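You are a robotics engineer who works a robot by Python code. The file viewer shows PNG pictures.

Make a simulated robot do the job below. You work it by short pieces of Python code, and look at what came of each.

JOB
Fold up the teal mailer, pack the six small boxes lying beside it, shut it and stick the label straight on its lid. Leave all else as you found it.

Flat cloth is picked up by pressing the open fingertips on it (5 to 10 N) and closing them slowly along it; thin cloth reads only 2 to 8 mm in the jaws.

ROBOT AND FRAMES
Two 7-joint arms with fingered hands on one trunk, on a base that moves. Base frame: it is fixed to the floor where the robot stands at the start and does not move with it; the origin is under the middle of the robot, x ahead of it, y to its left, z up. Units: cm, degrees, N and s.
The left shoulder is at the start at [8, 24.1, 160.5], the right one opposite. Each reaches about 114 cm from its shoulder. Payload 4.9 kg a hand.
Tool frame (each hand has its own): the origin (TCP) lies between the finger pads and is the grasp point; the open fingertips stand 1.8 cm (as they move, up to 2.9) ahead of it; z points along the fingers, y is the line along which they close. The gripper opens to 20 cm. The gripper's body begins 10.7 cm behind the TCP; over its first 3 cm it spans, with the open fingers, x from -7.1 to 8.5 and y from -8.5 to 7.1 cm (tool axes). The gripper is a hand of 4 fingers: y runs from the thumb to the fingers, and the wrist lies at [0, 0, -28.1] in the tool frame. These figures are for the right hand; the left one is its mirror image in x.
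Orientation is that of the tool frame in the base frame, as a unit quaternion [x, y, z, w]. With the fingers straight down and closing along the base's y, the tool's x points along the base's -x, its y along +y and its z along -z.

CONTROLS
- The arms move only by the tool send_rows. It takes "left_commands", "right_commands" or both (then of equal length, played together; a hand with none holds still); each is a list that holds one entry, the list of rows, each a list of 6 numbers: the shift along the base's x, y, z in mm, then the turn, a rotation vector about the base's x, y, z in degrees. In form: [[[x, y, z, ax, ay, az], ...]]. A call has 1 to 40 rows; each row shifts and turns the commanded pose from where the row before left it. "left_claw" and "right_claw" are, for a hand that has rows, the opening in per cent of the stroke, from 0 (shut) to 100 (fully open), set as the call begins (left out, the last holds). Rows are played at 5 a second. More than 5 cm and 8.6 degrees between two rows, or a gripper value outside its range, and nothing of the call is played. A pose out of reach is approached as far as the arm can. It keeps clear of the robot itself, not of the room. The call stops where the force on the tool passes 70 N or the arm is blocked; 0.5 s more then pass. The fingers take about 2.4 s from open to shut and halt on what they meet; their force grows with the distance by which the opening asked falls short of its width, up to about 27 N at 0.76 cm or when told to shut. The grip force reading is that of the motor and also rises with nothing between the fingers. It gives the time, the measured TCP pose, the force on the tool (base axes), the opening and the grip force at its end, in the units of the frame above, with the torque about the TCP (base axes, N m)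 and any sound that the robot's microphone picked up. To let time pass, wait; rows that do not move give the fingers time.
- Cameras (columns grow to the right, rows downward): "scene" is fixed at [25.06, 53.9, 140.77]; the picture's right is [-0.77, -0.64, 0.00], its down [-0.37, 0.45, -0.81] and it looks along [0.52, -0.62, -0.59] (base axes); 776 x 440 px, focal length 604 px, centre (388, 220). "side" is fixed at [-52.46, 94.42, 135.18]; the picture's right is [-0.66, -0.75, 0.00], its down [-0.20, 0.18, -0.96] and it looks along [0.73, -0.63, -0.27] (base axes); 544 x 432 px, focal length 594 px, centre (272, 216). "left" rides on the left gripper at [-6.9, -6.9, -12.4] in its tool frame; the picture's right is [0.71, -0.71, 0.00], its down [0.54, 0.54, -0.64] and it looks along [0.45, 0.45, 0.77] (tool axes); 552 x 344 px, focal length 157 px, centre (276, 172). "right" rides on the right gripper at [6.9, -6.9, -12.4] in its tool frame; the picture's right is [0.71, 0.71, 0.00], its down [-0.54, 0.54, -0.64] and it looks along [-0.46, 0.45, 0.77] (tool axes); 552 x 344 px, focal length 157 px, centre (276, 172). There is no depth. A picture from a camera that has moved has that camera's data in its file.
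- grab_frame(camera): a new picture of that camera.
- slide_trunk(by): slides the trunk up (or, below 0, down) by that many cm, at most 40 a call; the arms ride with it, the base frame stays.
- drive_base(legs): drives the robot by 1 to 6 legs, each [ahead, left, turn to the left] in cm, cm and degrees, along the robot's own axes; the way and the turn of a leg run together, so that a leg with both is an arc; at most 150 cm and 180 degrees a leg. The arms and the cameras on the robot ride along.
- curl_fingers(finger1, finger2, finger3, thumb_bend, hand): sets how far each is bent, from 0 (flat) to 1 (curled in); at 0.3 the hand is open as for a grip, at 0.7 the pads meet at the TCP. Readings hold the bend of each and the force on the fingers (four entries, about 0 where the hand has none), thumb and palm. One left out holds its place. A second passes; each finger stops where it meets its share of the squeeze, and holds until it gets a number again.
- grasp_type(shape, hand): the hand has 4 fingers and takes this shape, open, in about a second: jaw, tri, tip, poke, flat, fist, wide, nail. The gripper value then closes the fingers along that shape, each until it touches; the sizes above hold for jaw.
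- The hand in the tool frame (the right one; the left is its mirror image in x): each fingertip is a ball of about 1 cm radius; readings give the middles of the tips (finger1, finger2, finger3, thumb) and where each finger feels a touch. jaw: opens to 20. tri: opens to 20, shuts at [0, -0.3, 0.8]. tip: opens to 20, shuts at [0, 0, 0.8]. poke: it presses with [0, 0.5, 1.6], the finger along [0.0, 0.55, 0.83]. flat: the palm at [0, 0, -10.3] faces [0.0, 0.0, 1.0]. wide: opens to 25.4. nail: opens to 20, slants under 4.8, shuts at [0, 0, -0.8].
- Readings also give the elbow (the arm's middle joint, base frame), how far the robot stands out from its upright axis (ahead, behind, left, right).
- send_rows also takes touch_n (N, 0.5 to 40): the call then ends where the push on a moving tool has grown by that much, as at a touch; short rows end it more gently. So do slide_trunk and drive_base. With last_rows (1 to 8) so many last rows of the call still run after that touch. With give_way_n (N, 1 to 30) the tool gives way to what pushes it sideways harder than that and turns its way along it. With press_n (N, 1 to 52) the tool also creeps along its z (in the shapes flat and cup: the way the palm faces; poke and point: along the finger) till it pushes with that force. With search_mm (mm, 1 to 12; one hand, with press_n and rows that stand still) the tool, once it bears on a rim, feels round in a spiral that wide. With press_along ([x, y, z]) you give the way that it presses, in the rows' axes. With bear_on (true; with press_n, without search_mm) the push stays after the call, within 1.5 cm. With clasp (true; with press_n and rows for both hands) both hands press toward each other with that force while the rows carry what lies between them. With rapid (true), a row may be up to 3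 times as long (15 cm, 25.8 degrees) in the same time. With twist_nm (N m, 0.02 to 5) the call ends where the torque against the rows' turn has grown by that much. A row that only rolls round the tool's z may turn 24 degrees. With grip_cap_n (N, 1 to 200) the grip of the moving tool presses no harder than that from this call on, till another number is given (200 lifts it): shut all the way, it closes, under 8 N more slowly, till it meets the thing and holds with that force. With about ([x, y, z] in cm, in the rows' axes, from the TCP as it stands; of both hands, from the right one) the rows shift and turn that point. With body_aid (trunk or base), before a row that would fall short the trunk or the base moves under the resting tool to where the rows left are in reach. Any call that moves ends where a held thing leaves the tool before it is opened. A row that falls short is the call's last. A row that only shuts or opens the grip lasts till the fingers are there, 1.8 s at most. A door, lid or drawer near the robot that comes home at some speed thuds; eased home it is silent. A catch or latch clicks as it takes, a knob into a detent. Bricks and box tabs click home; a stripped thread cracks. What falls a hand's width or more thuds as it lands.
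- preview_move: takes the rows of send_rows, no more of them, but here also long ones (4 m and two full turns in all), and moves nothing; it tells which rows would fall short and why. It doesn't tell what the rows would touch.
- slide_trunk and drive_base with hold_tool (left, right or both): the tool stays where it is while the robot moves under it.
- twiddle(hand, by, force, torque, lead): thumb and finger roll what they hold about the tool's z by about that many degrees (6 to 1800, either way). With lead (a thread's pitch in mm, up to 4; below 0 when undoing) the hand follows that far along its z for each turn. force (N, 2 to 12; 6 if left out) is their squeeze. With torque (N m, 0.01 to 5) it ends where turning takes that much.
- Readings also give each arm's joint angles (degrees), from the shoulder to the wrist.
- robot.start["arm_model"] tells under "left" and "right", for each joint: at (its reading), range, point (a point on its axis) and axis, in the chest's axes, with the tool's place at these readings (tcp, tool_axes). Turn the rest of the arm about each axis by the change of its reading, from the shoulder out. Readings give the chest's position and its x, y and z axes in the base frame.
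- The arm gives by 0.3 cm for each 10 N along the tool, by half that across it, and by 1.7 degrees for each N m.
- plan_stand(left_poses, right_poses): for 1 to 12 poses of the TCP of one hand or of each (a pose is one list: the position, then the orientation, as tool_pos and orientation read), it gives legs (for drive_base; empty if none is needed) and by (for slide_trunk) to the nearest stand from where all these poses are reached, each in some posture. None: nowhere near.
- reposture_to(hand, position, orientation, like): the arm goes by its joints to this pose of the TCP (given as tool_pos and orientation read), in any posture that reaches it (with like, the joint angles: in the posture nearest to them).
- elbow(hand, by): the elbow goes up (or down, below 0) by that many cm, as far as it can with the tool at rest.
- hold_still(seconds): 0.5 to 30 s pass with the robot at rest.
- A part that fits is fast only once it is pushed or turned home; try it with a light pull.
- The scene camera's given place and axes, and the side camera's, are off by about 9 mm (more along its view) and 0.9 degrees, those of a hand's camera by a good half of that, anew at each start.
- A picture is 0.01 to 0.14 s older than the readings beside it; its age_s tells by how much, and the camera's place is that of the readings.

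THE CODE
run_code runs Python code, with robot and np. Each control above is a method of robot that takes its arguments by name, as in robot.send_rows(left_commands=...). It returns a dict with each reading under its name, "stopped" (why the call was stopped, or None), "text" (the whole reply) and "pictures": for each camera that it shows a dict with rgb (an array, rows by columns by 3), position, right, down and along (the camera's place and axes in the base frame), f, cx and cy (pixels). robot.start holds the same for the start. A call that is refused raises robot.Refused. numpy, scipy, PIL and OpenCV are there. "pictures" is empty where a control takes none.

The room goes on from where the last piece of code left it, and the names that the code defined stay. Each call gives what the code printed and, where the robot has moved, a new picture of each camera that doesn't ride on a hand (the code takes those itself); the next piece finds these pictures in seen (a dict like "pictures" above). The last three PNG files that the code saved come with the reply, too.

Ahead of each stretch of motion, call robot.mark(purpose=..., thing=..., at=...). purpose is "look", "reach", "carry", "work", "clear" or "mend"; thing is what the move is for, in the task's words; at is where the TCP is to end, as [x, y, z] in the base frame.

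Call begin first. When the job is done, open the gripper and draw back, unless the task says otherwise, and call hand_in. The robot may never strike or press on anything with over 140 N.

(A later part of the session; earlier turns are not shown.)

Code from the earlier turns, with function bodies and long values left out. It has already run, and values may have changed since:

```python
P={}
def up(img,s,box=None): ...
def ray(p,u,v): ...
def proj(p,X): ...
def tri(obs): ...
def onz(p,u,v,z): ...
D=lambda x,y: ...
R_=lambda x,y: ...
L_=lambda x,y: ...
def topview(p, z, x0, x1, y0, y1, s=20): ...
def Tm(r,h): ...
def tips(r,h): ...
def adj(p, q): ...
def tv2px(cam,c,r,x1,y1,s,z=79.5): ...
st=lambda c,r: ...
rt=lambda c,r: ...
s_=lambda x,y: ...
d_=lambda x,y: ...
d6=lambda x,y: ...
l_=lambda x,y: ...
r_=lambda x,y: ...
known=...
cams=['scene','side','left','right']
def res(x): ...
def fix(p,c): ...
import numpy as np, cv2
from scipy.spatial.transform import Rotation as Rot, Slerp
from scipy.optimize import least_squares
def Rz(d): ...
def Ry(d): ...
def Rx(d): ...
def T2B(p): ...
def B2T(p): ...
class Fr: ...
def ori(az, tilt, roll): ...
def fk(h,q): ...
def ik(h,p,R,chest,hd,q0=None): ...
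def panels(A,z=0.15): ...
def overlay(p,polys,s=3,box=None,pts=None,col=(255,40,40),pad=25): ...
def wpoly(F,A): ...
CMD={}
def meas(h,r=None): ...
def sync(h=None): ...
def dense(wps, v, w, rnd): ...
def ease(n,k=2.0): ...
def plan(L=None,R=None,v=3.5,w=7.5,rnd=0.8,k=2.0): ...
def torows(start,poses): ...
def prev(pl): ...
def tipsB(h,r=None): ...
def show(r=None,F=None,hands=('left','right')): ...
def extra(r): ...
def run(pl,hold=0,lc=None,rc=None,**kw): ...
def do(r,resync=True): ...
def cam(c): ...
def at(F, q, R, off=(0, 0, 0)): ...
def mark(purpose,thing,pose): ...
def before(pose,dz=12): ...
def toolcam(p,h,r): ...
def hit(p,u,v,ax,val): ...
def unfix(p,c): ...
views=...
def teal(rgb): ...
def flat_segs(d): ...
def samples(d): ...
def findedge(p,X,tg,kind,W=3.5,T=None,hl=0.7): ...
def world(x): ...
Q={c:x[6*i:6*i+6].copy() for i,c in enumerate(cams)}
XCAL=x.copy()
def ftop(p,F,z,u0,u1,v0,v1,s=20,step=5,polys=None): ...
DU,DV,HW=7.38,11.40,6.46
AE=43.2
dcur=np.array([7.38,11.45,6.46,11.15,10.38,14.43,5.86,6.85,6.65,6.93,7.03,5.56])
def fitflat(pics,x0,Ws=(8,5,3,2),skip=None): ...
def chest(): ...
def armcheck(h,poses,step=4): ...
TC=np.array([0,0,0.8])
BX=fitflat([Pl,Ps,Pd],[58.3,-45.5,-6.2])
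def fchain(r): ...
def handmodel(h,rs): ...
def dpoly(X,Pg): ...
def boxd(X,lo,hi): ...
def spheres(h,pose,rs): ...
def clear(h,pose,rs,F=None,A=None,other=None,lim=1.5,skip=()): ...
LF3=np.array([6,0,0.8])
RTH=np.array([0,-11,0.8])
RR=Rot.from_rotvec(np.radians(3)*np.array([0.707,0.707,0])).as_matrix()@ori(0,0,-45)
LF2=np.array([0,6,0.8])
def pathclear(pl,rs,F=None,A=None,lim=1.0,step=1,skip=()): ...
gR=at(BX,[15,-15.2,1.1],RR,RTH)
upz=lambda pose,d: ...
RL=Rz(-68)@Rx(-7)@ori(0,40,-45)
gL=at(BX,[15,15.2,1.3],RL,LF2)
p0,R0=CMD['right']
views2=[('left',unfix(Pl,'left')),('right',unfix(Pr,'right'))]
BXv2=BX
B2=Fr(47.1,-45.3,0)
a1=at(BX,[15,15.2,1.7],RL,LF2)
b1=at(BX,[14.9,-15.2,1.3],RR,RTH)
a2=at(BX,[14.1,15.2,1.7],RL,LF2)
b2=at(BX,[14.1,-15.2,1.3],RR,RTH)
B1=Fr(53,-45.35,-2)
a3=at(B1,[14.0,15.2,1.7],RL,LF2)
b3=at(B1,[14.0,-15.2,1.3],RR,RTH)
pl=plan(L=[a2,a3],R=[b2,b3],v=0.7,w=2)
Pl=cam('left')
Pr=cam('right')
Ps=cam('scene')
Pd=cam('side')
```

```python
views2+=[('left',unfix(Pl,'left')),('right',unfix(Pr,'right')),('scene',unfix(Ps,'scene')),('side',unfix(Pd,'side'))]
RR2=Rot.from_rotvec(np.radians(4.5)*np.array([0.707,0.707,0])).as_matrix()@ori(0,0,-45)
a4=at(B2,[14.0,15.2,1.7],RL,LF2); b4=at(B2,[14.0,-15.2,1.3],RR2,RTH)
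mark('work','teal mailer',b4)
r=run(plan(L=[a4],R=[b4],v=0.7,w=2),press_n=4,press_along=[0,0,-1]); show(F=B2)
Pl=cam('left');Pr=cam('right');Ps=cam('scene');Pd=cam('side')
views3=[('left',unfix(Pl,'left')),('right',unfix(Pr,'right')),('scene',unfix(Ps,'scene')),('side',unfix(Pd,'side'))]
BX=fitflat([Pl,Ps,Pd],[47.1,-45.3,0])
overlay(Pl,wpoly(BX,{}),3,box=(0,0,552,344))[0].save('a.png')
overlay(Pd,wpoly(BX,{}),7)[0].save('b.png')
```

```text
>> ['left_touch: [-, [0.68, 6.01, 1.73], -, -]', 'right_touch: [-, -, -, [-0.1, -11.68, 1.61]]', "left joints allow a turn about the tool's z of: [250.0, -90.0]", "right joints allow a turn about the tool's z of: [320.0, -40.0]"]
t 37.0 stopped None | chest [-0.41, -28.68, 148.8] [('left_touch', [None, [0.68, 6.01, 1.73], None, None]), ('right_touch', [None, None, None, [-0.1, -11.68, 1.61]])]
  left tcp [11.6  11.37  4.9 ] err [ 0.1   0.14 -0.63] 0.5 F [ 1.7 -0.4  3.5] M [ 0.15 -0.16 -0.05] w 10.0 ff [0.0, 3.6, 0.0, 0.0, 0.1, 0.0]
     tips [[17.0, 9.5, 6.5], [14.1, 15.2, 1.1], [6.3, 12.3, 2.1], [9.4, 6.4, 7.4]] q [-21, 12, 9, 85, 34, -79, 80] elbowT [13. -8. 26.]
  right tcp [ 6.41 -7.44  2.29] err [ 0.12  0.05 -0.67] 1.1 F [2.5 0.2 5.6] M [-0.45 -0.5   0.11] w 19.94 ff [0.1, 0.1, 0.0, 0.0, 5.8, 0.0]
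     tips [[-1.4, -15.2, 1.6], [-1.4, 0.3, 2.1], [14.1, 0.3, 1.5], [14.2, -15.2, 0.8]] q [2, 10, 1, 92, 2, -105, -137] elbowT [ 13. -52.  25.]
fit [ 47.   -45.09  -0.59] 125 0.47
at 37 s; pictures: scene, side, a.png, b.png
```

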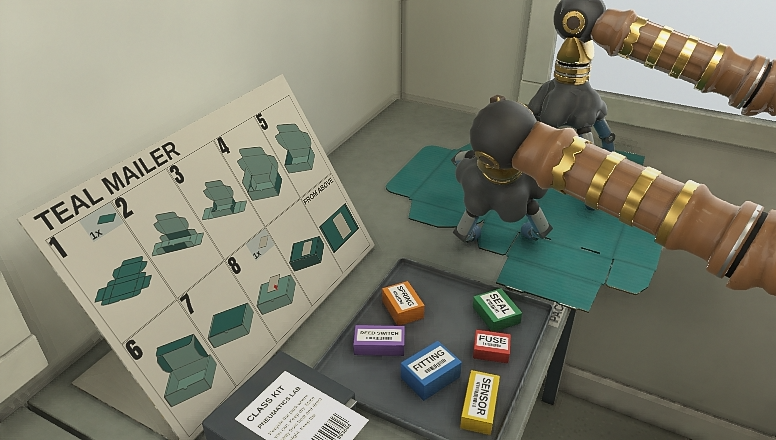

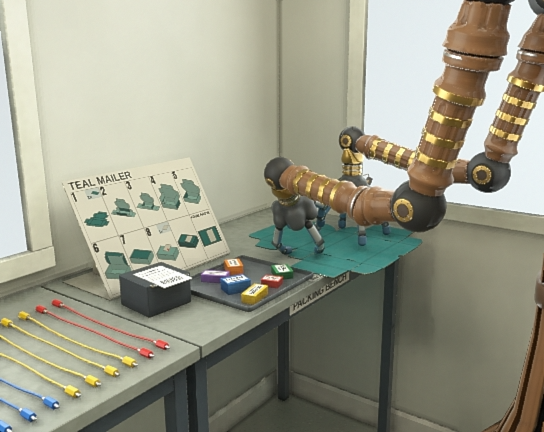

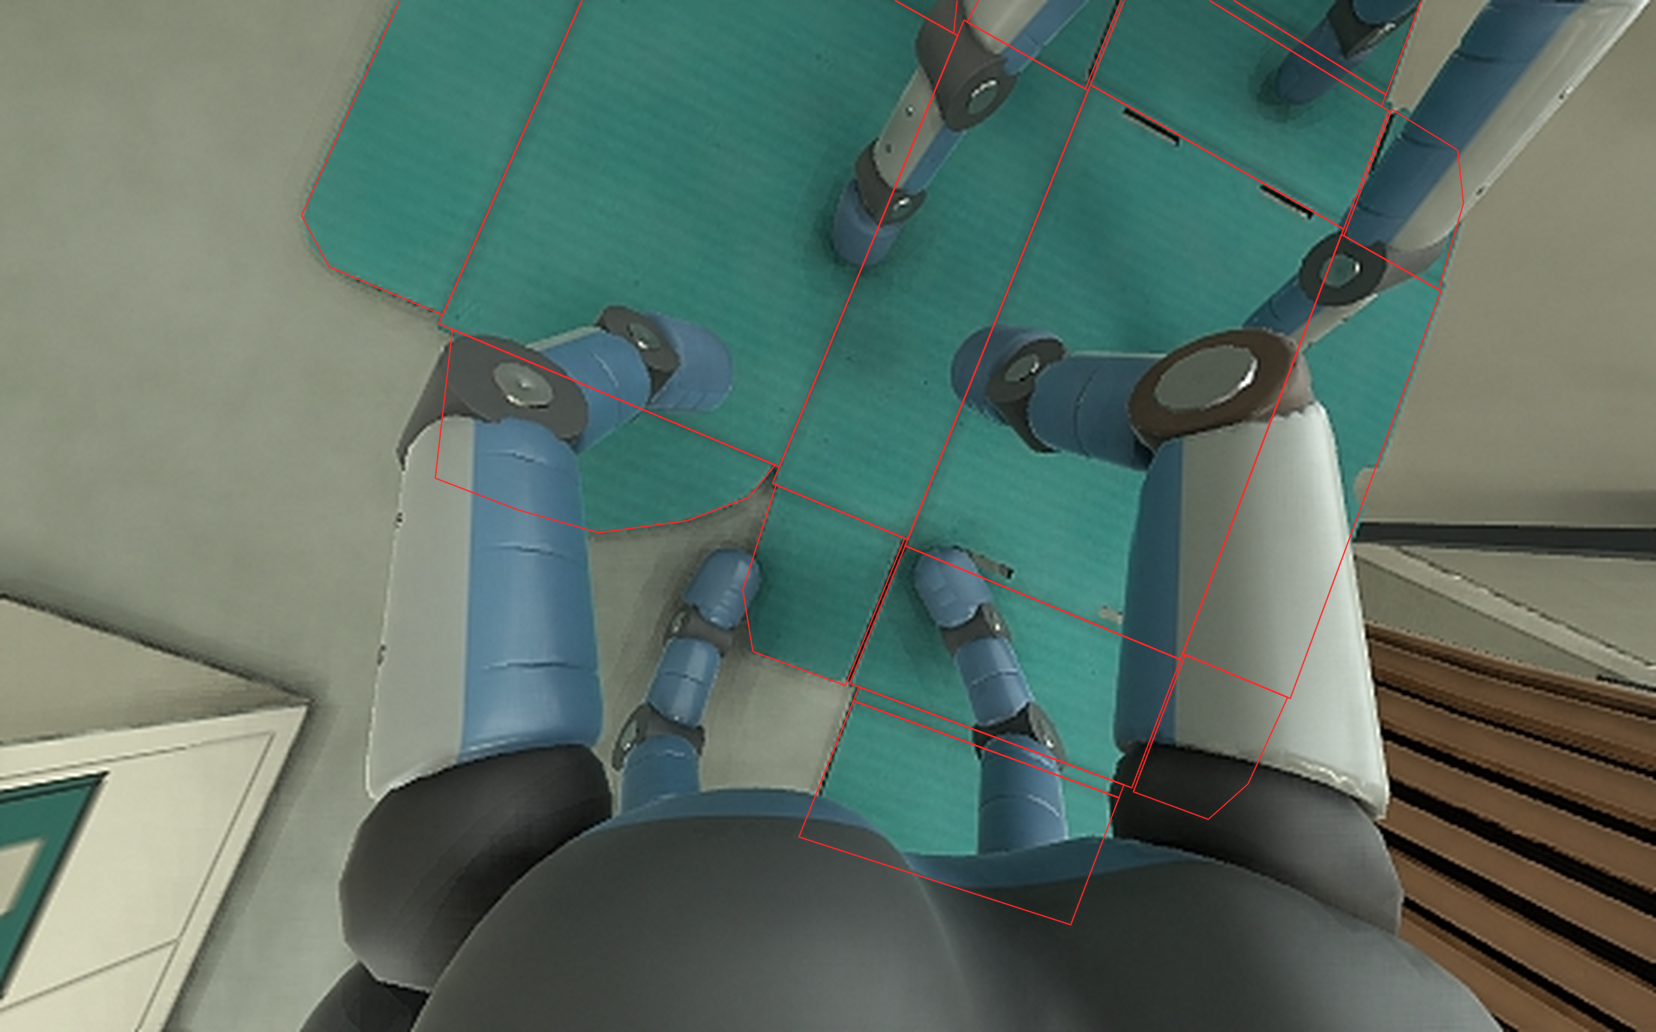

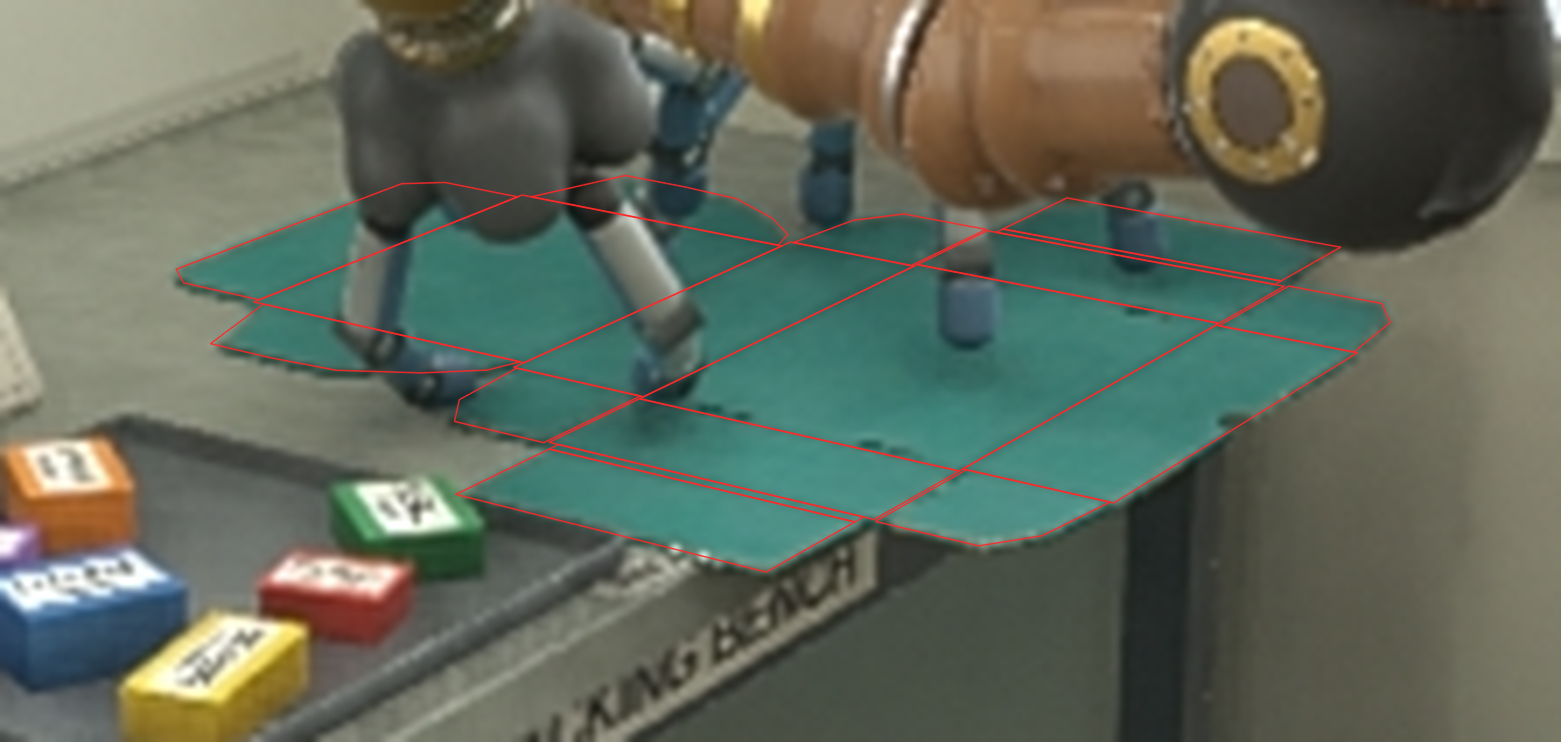

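```python
allv=[(c,p,0) for c,p in views]+[(c,p,1) for c,p in views2[:2]]+[(c,p,2) for c,p in views2[2:]]+[(c,p,3) for c,p in views3]
x=np.r_[np.concatenate([Q[c] for c in cams]),XCAL[24:27],BXv2.a,BXv2.b,BXv2.h,53,-45.2,-2.3,BX.a,BX.b,BX.h,0.2,dcur]
Ts=[teal(p['rgb']) for _,p,_ in allv]
def world3(x):
    S=samples(x[37:]); L=np.array([s[1] for s in S])+[0,0,x[36]]
    Fs=[Fr(*x[24+3*i:27+3*i]) for i in range(4)]
    return S,Fs,[F.p(L) for F in Fs]
for it in range(3):
    S,Fs,Xs=world3(x); obs=[]
    for vi,(c,p,fi) in enumerate(allv):
        pc=adj(p,x[6*cams.index(c):][:6])
        for si,(k,X,t) in enumerate(S):
            o=findedge(pc,Xs[fi][si],Fs[fi].R@t,k,W=[5,3,2.5][it],T=Ts[vi])
            if o: obs.append((vi,si,k)+o)
    def res3(x):
        S,Fs,Xs=world3(x); out=[]
        for i,c in enumerate(cams):
            k=1 if i<2 else 0.55
            out+=list(x[6*i:6*i+6]/(0.6*k))
        UV=[proj(adj(p,x[6*cams.index(c):][:6]),Xs[fi]) for c,p,fi in allv]
        out+=[(UV[vi][si]-u)@n/(0.55 if k=='c' else 0.9) for vi,si,k,u,n in obs]
        C={c:adj(P[c],x[6*i:6*i+6]) for i,c in enumerate(cams)}
        for X,(c,u,v) in known: out+=list((proj(C[c],X)-[u,v])/(1.0 if c in cams[:2] else 1.5))
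        return np.array(out)
    s=least_squares(res3,x,loss='soft_l1'); x=s.x
    print(len(obs),np.median(np.abs(s.fun[24:24+len(obs)])))
print(x[:24].reshape(4,6).round(2)); print(x[24:37].round(2)); print(dict(zip('du,dv,hw,ve,vl,ll,lt,hs,li,ui,el,wl'.split(','),x[37:].round(2).tolist())))
print([np.median(np.abs([s.fun[24+i] for i,o in enumerate(obs) if o[0]==vi])).round(2) for vi in range(len(allv))])
XC2=x.copy()
```

```text
859 0.36036996256914894
928 0.45445718648540195
953 0.33716209446054685
[[-0.4   0.88  1.02  0.76 -0.16  0.34]
 [ 0.48 -0.31  0.45  0.34  0.17  0.54]
 [-0.17 -0.18 -0.13 -0.44  0.06  0.05]
 [-0.22  0.37  0.13 -0.11  0.56  0.17]]
[ 62.73 -45.53  -8.01  58.98 -45.49  -5.75  53.01 -45.18  -2.23  47.06
 -45.17  -0.28   0.24]
{'du': 7.39, 'dv': 11.49, 'hw': 6.46, 've': 11.18, 'vl': 10.41, 'll': 14.45, 'lt': 5.88, 'hs': 6.57, 'li': 6.8, 'ui': 6.98, 'el': 7.05, 'wl': 5.66}
[np.float64(0.32), np.float64(0.28), np.float64(0.33), np.float64(0.24), np.float64(0.26), np.float64(0.22), np.float64(0.36), np.float64(0.44), np.float64(0.95), np.float64(0.85), np.float64(0.4), np.float64(0.3), np.float64(0.3), np.float64(0.35), np.float64(0.32), np.float64(0.49), np.float64(0.28)]
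at 37 s; pictures: none, as the robot has not moved
```

```python
Q={c:XC2[6*i:6*i+6].copy() for i,c in enumerate(cams)}
C0={c:fix(P[c],c) for c in cams}
BX=Fr(47.06,-45.17,-0.3); DV=11.48
class TipFr(Fr):
    def __init__(s,F,pitch,ue):
        s.R=F.R@Ry(-pitch); s.o=F.p([ue,0,0])-s.R@np.array([ue,0,0]); s.a,s.b,s.h=F.a,F.b,F.h
UE=AE-BX.a
RH=3.0; TIP20=np.array([RH/2,RH/2,0.8])
hold=lambda u,w,tilt=50,v=0:at(BX,[u,v,w],ori(0,tilt,-45),TIP20)
def lidpose(phi,r=10.0,v=12.3,az=-82,tilt=45,lag=0.82,gap=1.15):
    c,s_=np.cos(np.radians(phi)),np.sin(np.radians(phi))
    q=[DU+r*c+gap*s_,v,0.15+r*s_-gap*c]
    return at(BX,q,Ry(-phi*lag)@ori(az,tilt,-45),LF3)
wait=at(BX,[17.5,17.5,1.6],Rx(0)@Ry(-6)@ori(-80,45,-45),LF3)
ins=at(BX,[17.5,12.3,1.6],Ry(-6)@ori(-80,45,-45),LF3)
for pit in (0,9,11):
    print('pitch',pit,'wait',clear('left',wait,6,TipFr(BX,pit,UE),{},lim=2.5)); 
    print('    ins',clear('left',ins,6,TipFr(BX,pit,UE),{},lim=2.5))
def lp(phi): return lidpose(phi,az=np.interp(phi,[14,60,120],[-80,-90,-105]),tilt=np.interp(phi,[14,70],[45,80]))
for phi in (14,30,45,60,75,90,105,120,130):
    print(phi,clear('left',lp(phi),6,BX,{'back':phi},other=(hold(0,1.4),RH),lim=2.0))
    if phi>100: print('    R',clear('right',hold(0,1.4),RH,BX,{'back':phi},lim=2))
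armcheck('left',[wait,ins]+[lp(f) for f in (14,30,45,60,75,90,105,120)],1)
armcheck('right',[hold(-6.3,1.4),hold(0,1.4)],1)
```

```text
pitch 0 wait {'table': (0.5, 'f3tip'), 'card': (2.2, 'f2mid'), 'wingL': (1.8, 'f3tip')}
    ins {'table': (0.5, 'f3tip'), 'earbL': (2.3, 'f3mid'), 'lid': (1.3, 'f3tip'), 'wingL': (0.3, 'f3tip')}
pitch 9 wait {'table': (0.5, 'f3tip'), 'card': (2.2, 'f2mid'), 'wingL': (2.1, 'f3tip')}
    ins {'table': (0.5, 'f3tip'), 'earbL': (0.9, 'f3mid'), 'lid': (1.6, 'f3tip'), 'wingL': (-0.1, 'f3dist')}
pitch 11 wait {'table': (0.5, 'f3tip'), 'card': (2.2, 'f2mid'), 'lid': (2.3, 'thtip'), 'wingL': (1.4, 'f1tip')}
    ins {'table': (0.5, 'f3tip'), 'earbL': (0.8, 'f3mid'), 'lid': (1.4, 'f1tip'), 'tuck': (1.6, 'f1tip'), 'wingL': (0.4, 'f3mid')}
14 {'table': (0.4, 'f3tip'), 'earbL': (1.0, 'f3mid'), 'lid': (1.2, 'f3tip'), 'wingL': (-0.7, 'f3dist')}
30 {'earbL': (1.1, 'f3mid'), 'lid': (1.2, 'f3tip'), 'wingL': (-0.4, 'f3dist')}
45 {'earbL': (1.4, 'f3mid'), 'lid': (1.1, 'f3tip'), 'wingL': (-0.2, 'f3dist')}
60 {'earbL': (1.8, 'f3mid'), 'lid': (1.1, 'f3tip'), 'wingL': (0.0, 'f3dist')}
75 {'lid': (1.1, 'f3tip'), 'wingL': (0.1, 'f3tip')}
90 {'lid': (1.1, 'f3tip'), 'wingL': (0.0, 'f3tip')}
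105 {'lid': (1.1, 'f3tip'), 'wingL': (0.0, 'f3tip')}
    R {'table': (0.3, 'f1tip'), 'base': (0.1, 'f1tip'), 'front': (1.9, 'f1mid')}
120 {'lid': (1.1, 'f3tip'), 'wingL': (0.0, 'f3tip'), 'otherhand': (2.1, 'f1tip')}
    R {'table': (0.3, 'f1tip'), 'base': (0.1, 'f1tip'), 'back': (0.6, 'f3dist'), 'lid': (-0.0, 'thmid'), 'tuck': (1.6, 'body'), 'front': (1.9, 'f1mid')}
130 {'lid': (1.1, 'f3tip'), 'wingL': (0.0, 'f3tip'), 'otherhand': (1.1, 'f1tip')}
    R {'table': (0.3, 'f1tip'), 'base': (0.1, 'f1tip'), 'back': (-0.4, 'f3dist'), 'lid': (-1.6, 'body'), 'tuck': (-1.7, 'body'), 'front': (1.9, 'f1mid')}
l [ 69. -29.   6.] [-10.  23.   6.  66.  42. -76.  50.] 0.0 elbow [22. -7. 29.] wrist [ 63. -10.  25.]
l [ 69. -35.   6.] [-12.  24.   3.  65.  43. -72.  54.] 0.0 elbow [23. -8. 30.] wrist [ 63. -15.  25.]
l [ 68. -35.   6.] [-12.  21.   1.  70.  43. -68.  52.] 0.0 elbow [20. -8. 29.] wrist [ 61. -15.  25.]
l [ 66. -34.  10.] [-10.  14.   3.  76.  57. -66.  32.] 0.0 elbow [16. -6. 27.] wrist [ 57. -11.  23.]
l [ 63. -34.  12.] [ -8.  11.   4.  78.  70. -68.  13.] 0.0 elbow [14. -5. 26.] wrist [55. -9. 21.]
l [ 60. -33.  14.] [ -7.  10.   4.  77.  79. -75.  -6.] 0.0 elbow [13. -5. 26.] wrist [54. -6. 19.]
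l [ 56. -33.  15.] [ -5.   9.   4.  78.  82. -81. -19.] 0.0 elbow [12. -4. 25.] wrist [53. -6. 19.]
l [ 53. -33.  15.] [ -6.   3.   3.  86.  80. -80. -29.] 0.0 elbow [ 8. -4. 24.] wrist [49. -6. 20.]
l [ 49. -34.  15.] [ -7.  -2.   2.  93.  78. -77. -40.] 0.0 elbow [ 3. -4. 24.] wrist [45. -7. 20.]
l [ 46. -34.  13.] [ -7.  -8.   1.  97.  77. -73. -53.] 0.0 elbow [-1. -3. 24.] wrist [40. -7. 19.]
l [ 46. -34.  13.] [ -7.  -8.   1.  97.  77. -73. -53.] 0.0 elbow [-1. -3. 24.] wrist [40. -7. 19.]
r [ 42. -45.   4.] [  -8.  -33.   -6.  118.  -20.  -37. -113.] 0.0 elbow [-20. -54.  29.] wrist [ 20. -45.  22.]
r [ 48. -45.   4.] [ -11.  -25.   -2.  114.  -17.  -41. -114.] 0.0 elbow [-14. -55.  27.] wrist [ 26. -45.  22.]
r [ 48. -45.   4.] [ -12.  -25.   -2.  114.  -17.  -41. -113.] 0.0 elbow [-14. -55.  27.] wrist [ 26. -45.  22.]
at 37 s; pictures: none, as the robot has not moved
```

```python
sync()
pL,RLc=CMD['left']; pR,RRc=CMD['right']
pl=plan(L=[(pL+[0,0,2.5],RLc),upz(wait,2.2),upz(wait,0.8)],R=[(pR+[0,0,3],RRc),at(BX,[1,-3,8],ori(0,25,-45),TC),hold(-6.3,4.3)],v=2.0,w=5)
pathclear(pl,{'left':6,'right':8},BX,{},lim=0.7)
mark('reach','teal mailer',hold(-6.3,1.4))
r=run(pl,rc=20,hold=1); show(F=BX)
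```

```text
0 l {'table': (0.5, 'f2tip'), 'earbL': (0.5, 'f2tip')}
0 r {'earbR': (0.5, 'thtip')}
12 r {'front': (0.6, 'f1tip')}
13 r {'front': (0.3, 'f1tip')}
  >> ["left joints allow a turn about the tool's z of: [230.0, -130.0]", "right joints allow a turn about the tool's z of: [20.0, -130.0]"]
t 40.5 stopped None | chest [-0.48, -28.59, 148.85] []
  left tcp [21.7  15.91  6.34] err [ 0.    0.07 -0.09] 0.4 F [ 0.4 -0.3  0.9] M [-0.02  0.02  0.03] w 10.01 ff [0.1, 0.1, 0.0, 0.0, 0.1, 0.1]
     tips [[26.1, 13.2, 9.2], [25.7, 19.1, 3.2], [17.5, 17.6, 2.3], [18.0, 11.7, 8.4]] q [-13, 23, 11, 68, 41, -78, 50] elbowT [22. -8. 29.]
  right tcp [-5.71  0.18  6.34] err [-0.17  0.18 -0.1 ] 1.0 F [ 0.1  0.7 -0.1] M [-0.01  0.01  0.01] w 6.67 ff [0.1, 0.0, 0.1, 0.0, 0.0, 0.0]
     tips [[-6.4, -1.9, 4.2], [-6.5, 2.3, 4.2], [-3.8, 2.3, 7.5], [-2.5, -3.8, 8.9]] q [-3, -34, -8, 123, -16, -40, -120] elbowT [-21. -53.  30.]
at 41 s; pictures: scene, side
```

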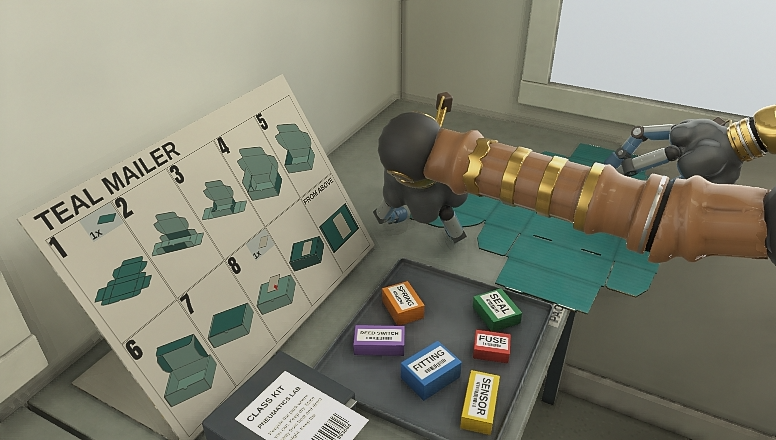

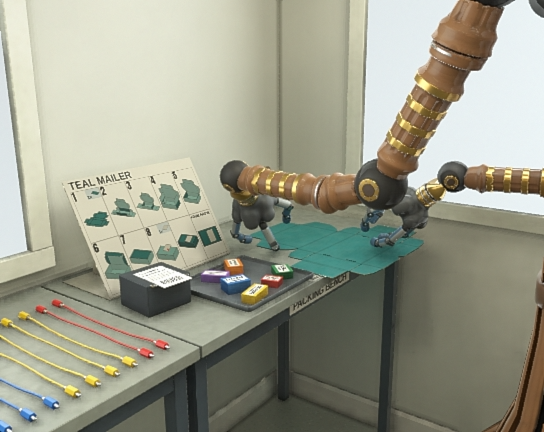

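```python
sync()
mark('work','teal mailer',hold(-6.3,0.9))
r=run(plan(L=[wait],R=[hold(-6.3,2.0)],v=1.0))
r=run(plan(R=[hold(-6.3,0.9)],v=0.15,k=0),hold=2); show(F=BX)
Pl=cam('left');Pr=cam('right');Ps=cam('scene');Pd=cam('side')
Ft=TipFr(BX,10,UE)
overlay(Pl,wpoly(Ft,{}),3,box=(0,0,552,344))[0].save('a.png')
overlay(Pd,wpoly(Ft,{}),7)[0].save('b.png')
```

```text
>> ["left joints allow a turn about the tool's z of: [230.0, -130.0]", "right joints allow a turn about the tool's z of: [20.0, -130.0]"]
  >> ['left_mean force: [0.28, 0.33, 0.02]', 'right_mean force: [-0.72, 0.2, 3.48]', 'right_touch: [[3.53, 0.71, 1.36], [0.56, 3.64, 1.53], -, -]', "right joints allow a turn about the tool's z of: [20.0, -130.0]"]
t 44.6 stopped None | chest [-0.53, -28.58, 148.81] [('right_touch', [[3.53, 0.71, 1.36], [0.56, 3.64, 1.53], None, None])]
  left tcp [21.5  15.83  5.63] err [-0.2  -0.01  0.  ] 0.3 F [-0.2 -0.7 -0.3] M [-0.01  0.    0.01] w 10.01 ff [0.0, 0.0, 0.0, 0.0, 0.0, 0.0]
     tips [[25.9, 13.1, 8.5], [25.6, 19.0, 2.5], [17.3, 17.5, 1.5], [17.8, 11.6, 7.6]] q [-13, 23, 11, 67, 41, -77, 49] elbowT [22. -8. 30.]
  right tcp [-5.44 -0.09  3.03] err [ 0.11 -0.09 -0.01] 0.5 F [ 0.4 -0.7  4.2] M [0.03 0.04 0.01] w 3.99 ff [2.0, 1.8, 0.1, 0.1, 0.1, 0.0]
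     tips [[-6.1, -2.1, 1.0], [-6.2, 2.0, 0.9], [-3.6, 2.0, 4.0], [-3.5, -2.2, 4.0]] q [-2, -34, -8, 118, -16, -35, -120] elbowT [-20. -52.  30.]
at 45 s; pictures: scene, side, a.png, b.png
```

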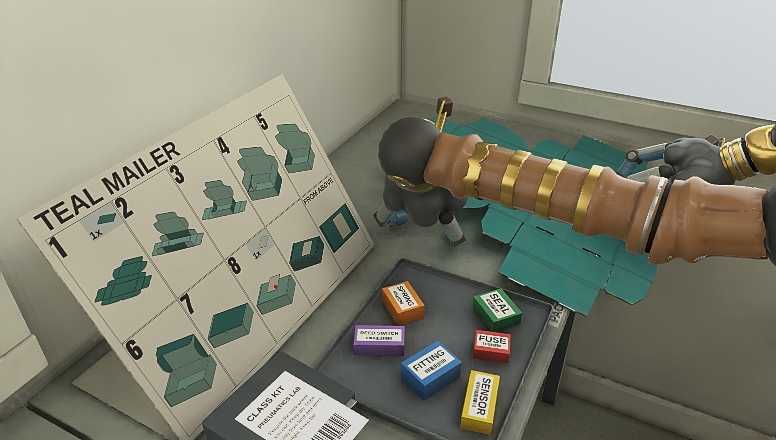

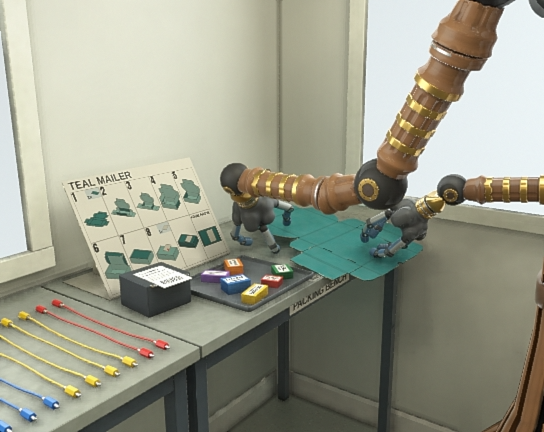

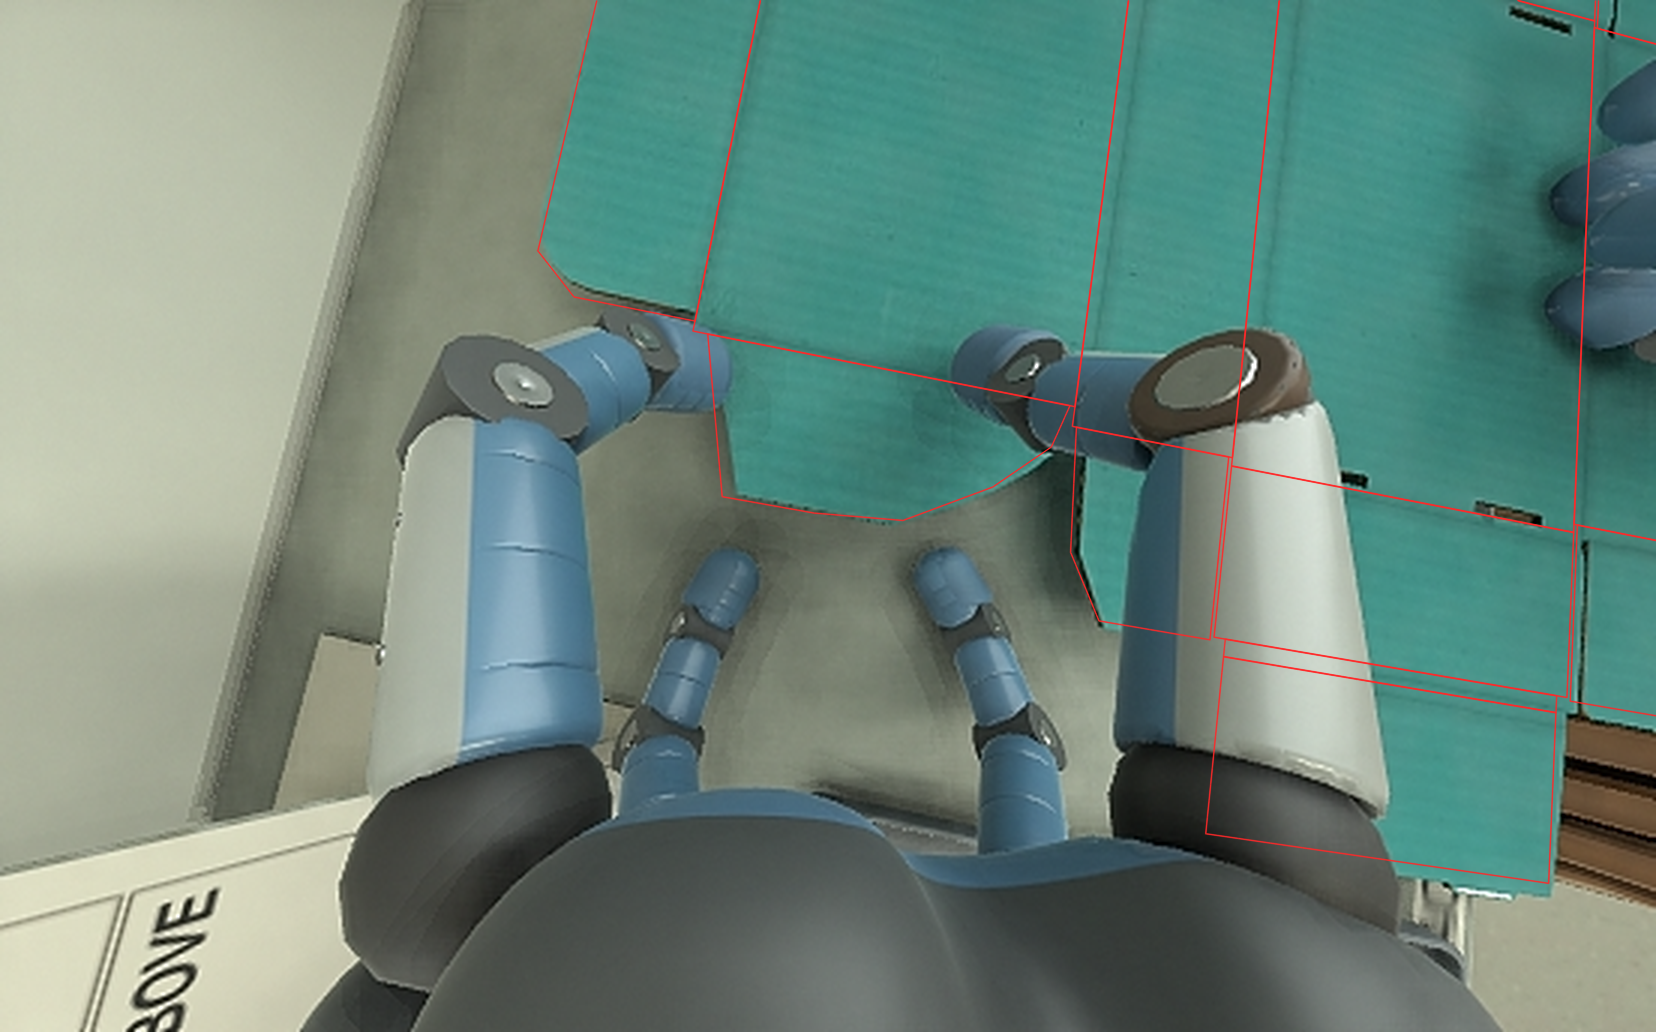

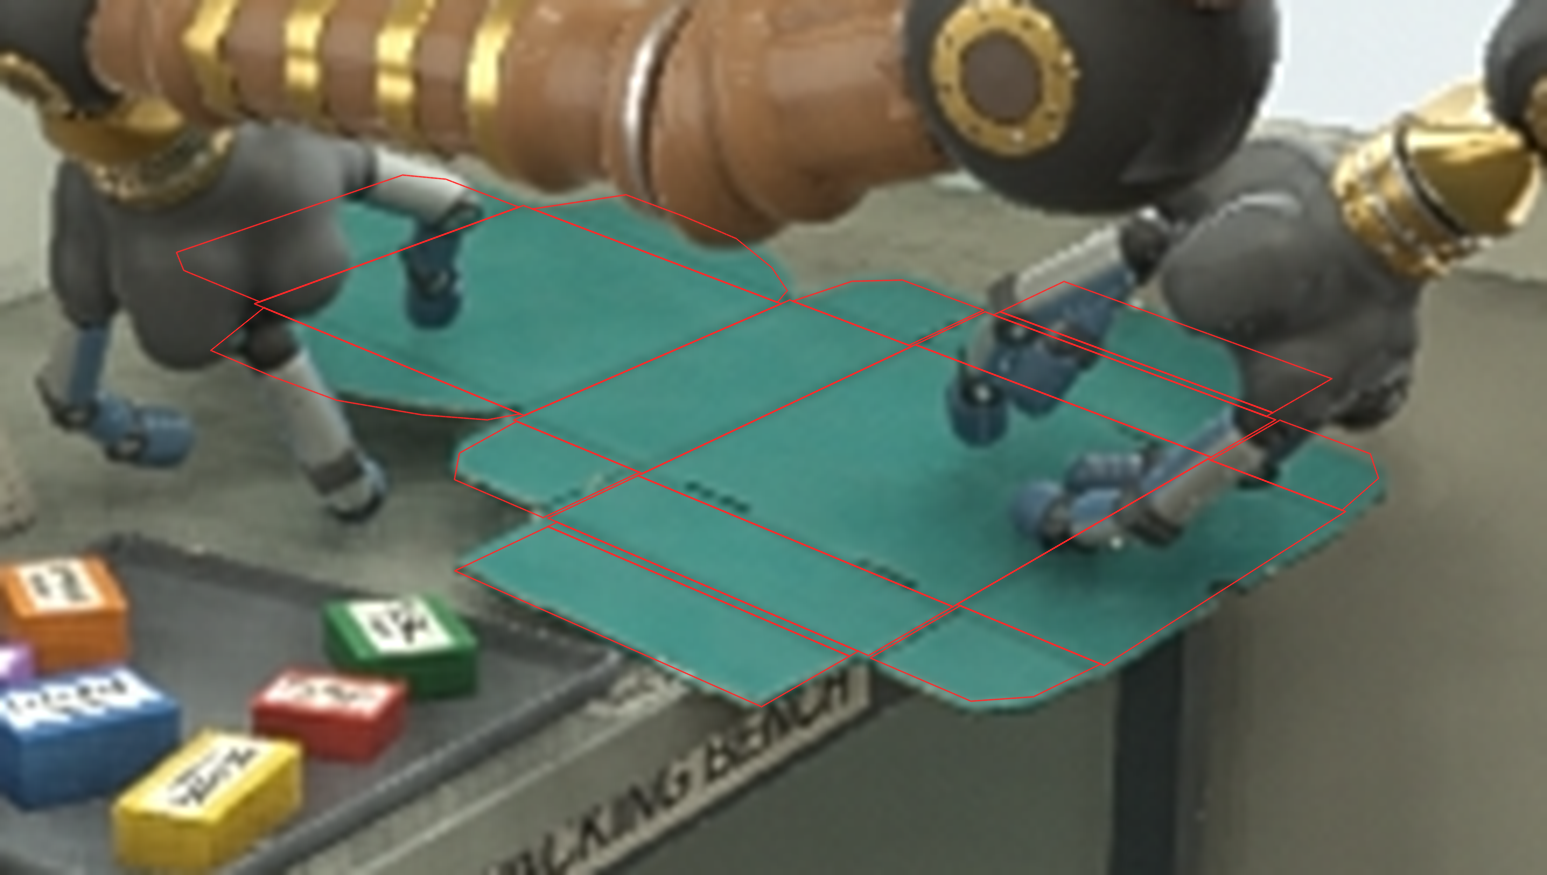

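```python
ins2=at(BX,[17.5,12.2,2.2],Ry(-9)@ori(-80,47,-45),LF3)
mark('reach','lid of the teal mailer',ins2)
r=run(plan(L=[at(BX,[17.5,13.5,1.7],Ry(-6)@ori(-80,45,-45),LF3),ins2],v=1.2)); show(F=BX,hands=['left'])
mark('work','teal mailer',hold(0.3,1.4))
r=run(plan(R=[hold(-6.3,2.2),hold(-4.5,3.2),hold(0.3,3.0)],v=0.9)); show(F=BX)
Pl=cam('left');Pd=cam('side')
Ft=TipFr(BX,9,UE)
overlay(Pl,wpoly(Ft,{}),3,box=(0,0,552,344))[0].save('a.png')
overlay(Pd,wpoly(Ft,{}),7)[0].save('b.png')
```

```text
>> ['right_touch: [[3.27, 0.6, 1.75], [0.63, 3.14, 1.67], -, -]', "left joints allow a turn about the tool's z of: [230.0, -130.0]"]
t 46.5 stopped None | chest [-0.65, -28.61, 148.84] [('right_touch', [[3.27, 0.6, 1.75], [0.63, 3.14, 1.67], None, None])]
  left tcp [21.33 10.69  6.51] err [-0.12  0.02 -0.01] 0.3 F [0.3 0.1 0. ] M [0.04 0.   0.01] w 10.01 ff [0.0, 0.1, 0.0, 0.2, 0.0, 0.0]
     tips [[25.5, 8.0, 9.7], [25.6, 13.7, 3.5], [17.3, 12.3, 2.2], [17.5, 6.5, 8.5]] q [-17, 22, 10, 69, 43, -72, 50] elbowT [21. -9. 29.]
  >> ["right joints allow a turn about the tool's z of: [30.0, -120.0]"]
t 49.0 stopped None | chest [-0.38, -28.6, 148.7] []
  left tcp [21.35 10.7   6.48] err [-0.1   0.04 -0.04] 0.4 F [-0.4  0.3  0.3] M [ 0.02 -0.02 -0.01] w 10.03 ff [0.1, 0.0, 0.4, 0.1, 0.1, 0.0]
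     tips [[25.5, 8.1, 9.7], [25.6, 13.7, 3.4], [17.4, 12.3, 2.1], [17.5, 6.6, 8.4]] q [-17, 22, 10, 69, 43, -72, 50] elbowT [21. -9. 29.]
  right tcp [ 1.22 -0.08  5.02] err [ 0.17 -0.08 -0.12] 0.6 F [ 0.3 -0.7 -0.3] M [-0.04  0.03 -0.01] w 4.01 ff [0.1, 0.0, 0.1, 0.1, 0.0, 0.0]
     tips [[0.4, -2.3, 2.9], [0.5, 2.1, 2.9], [3.1, 2.0, 6.0], [3.2, -2.2, 6.0]] q [-4, -26, -7, 116, -13, -42, -121] elbowT [-14. -52.  27.]
at 49 s; pictures: scene, side, a.png, b.png
```

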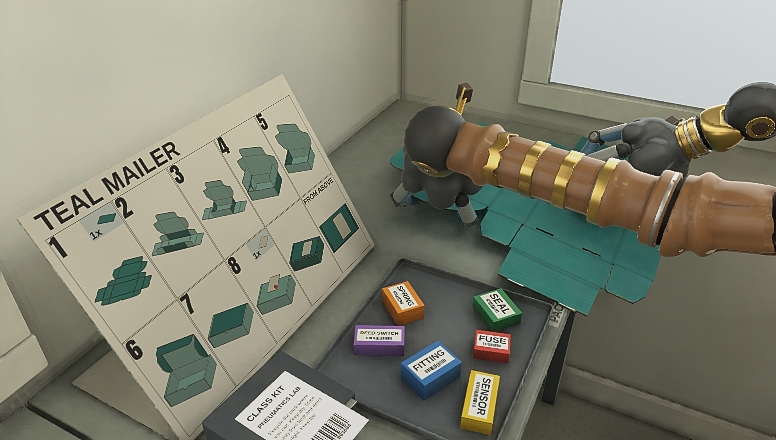

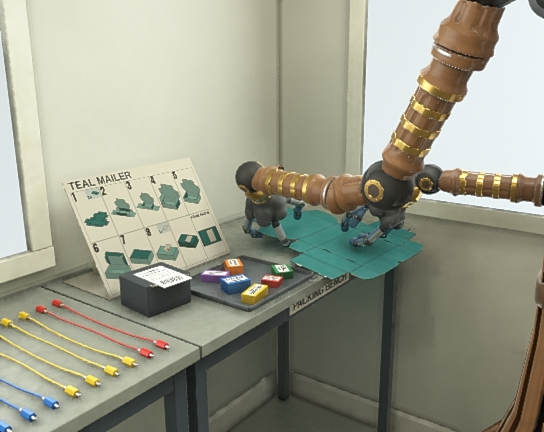

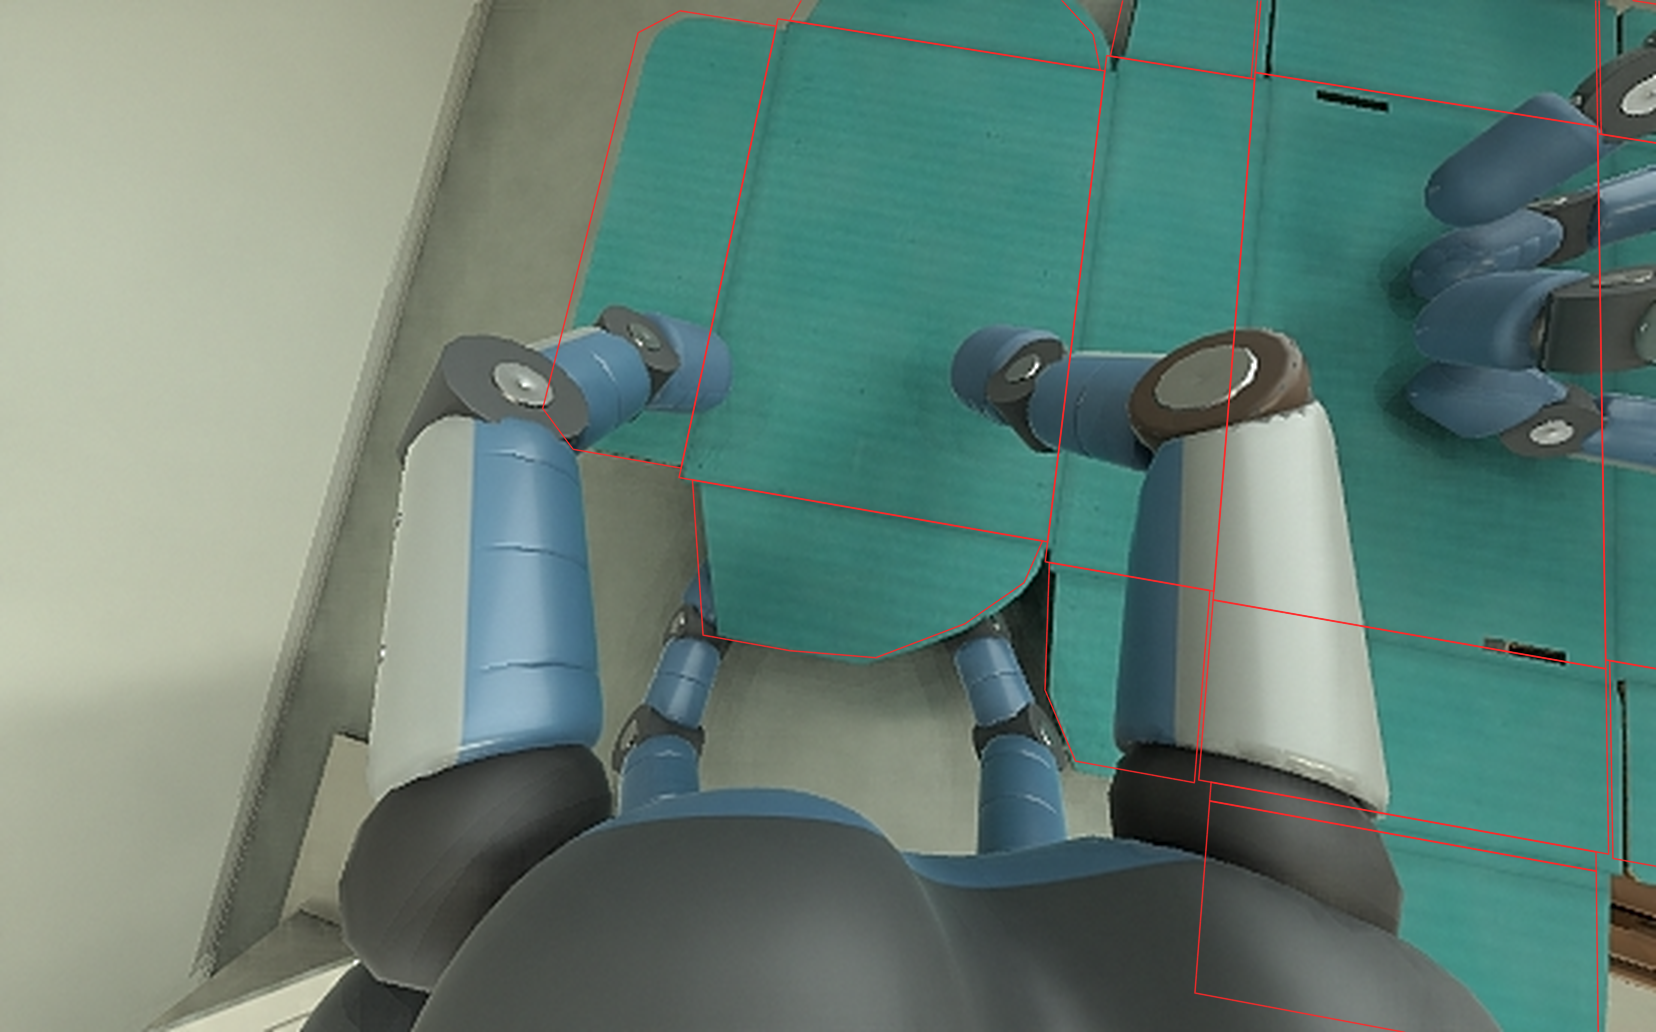

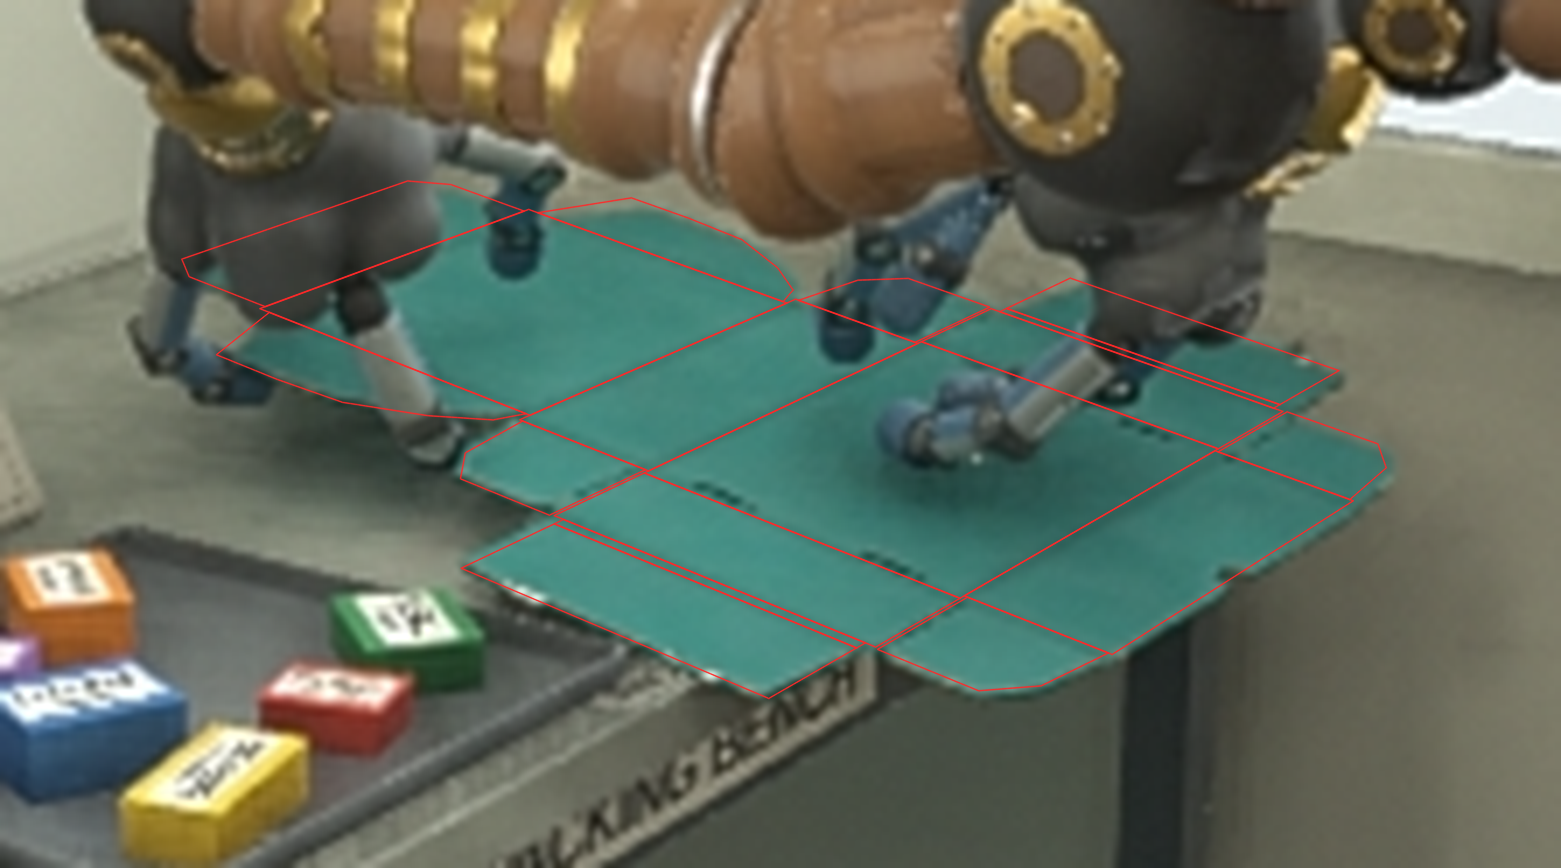

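```python
r=run(plan(R=[hold(0.3,1.55)],v=0.5)); 
r=run({'right':[CMD['right']]*6},press_n=15,press_along=[0,0,-1],bear_on=True); show(F=BX)
Pl=cam('left');Pr=cam('right');Ps=cam('scene');Pd=cam('side')
BXn=fitflat([Pl,Ps,Pd],[46.8,-45.17,-0.3],skip=lambda X:X[0]>7.0)
overlay(Pl,wpoly(BXn,{'back':16}),3,box=(0,0,552,344))[0].save('a.png')
```

```text
>> ['left_touch: [-, -, [6.94, -0.39, -1.26], -]', 'right_touch: [[3.45, 0.41, 1.41], [0.33, 3.56, 1.38], -, -]', "right joints allow a turn about the tool's z of: [30.0, -130.0]"]
  >> ['left_mean force: [0.04, -0.05, -2.63]', 'left_touch: [-, -, [7.01, -0.47, -1.12], -]', 'right_mean force: [-0.77, -0.34, 11.52]', 'right_still pressing with: 15', 'right_touch: [[3.5, 0.47, 1.44], [0.46, 3.53, 1.43], -, -]', "right joints allow a turn about the tool's z of: [30.0, -130.0]"]
t 52.1 stopped None | chest [-0.6, -28.64, 148.75] [('left_touch', [None, None, [7.01, -0.47, -1.12], None]), ('right_touch', [[3.5, 0.47, 1.44], [0.46, 3.53, 1.43], None, None])]
  left tcp [21.32 10.73  6.43] err [-0.14  0.07 -0.09] 0.2 F [-1.3  1.  -3.3] M [-0.1  -0.19 -0.01] w 10.05 ff [0.0, 0.0, 3.6, 0.0, 0.0, 0.1]
     tips [[25.5, 8.1, 9.7], [25.6, 13.7, 3.4], [17.3, 12.2, 2.1], [17.4, 6.6, 8.4]] q [-17, 22, 10, 69, 43, -72, 50] elbowT [21. -9. 29.]
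  right tcp [ 1.13 -0.15  3.44] err [ 0.08 -0.15 -0.25] 0.3 F [-1.  -1.5 15.3] M [-0.08  0.13 -0.06] w 4.02 ff [8.7, 6.4, 0.0, 0.1, 0.0, 0.0]
     tips [[0.5, -2.2, 1.5], [0.4, 2.0, 1.5], [3.0, 1.9, 4.4], [3.1, -2.3, 4.5]] q [-3, -25, -7, 114, -14, -39, -120] elbowT [-14. -52.  27.]
fit [ 46.71 -45.08  -1.39] 57 0.53
at 52 s; pictures: scene, side, a.png
```

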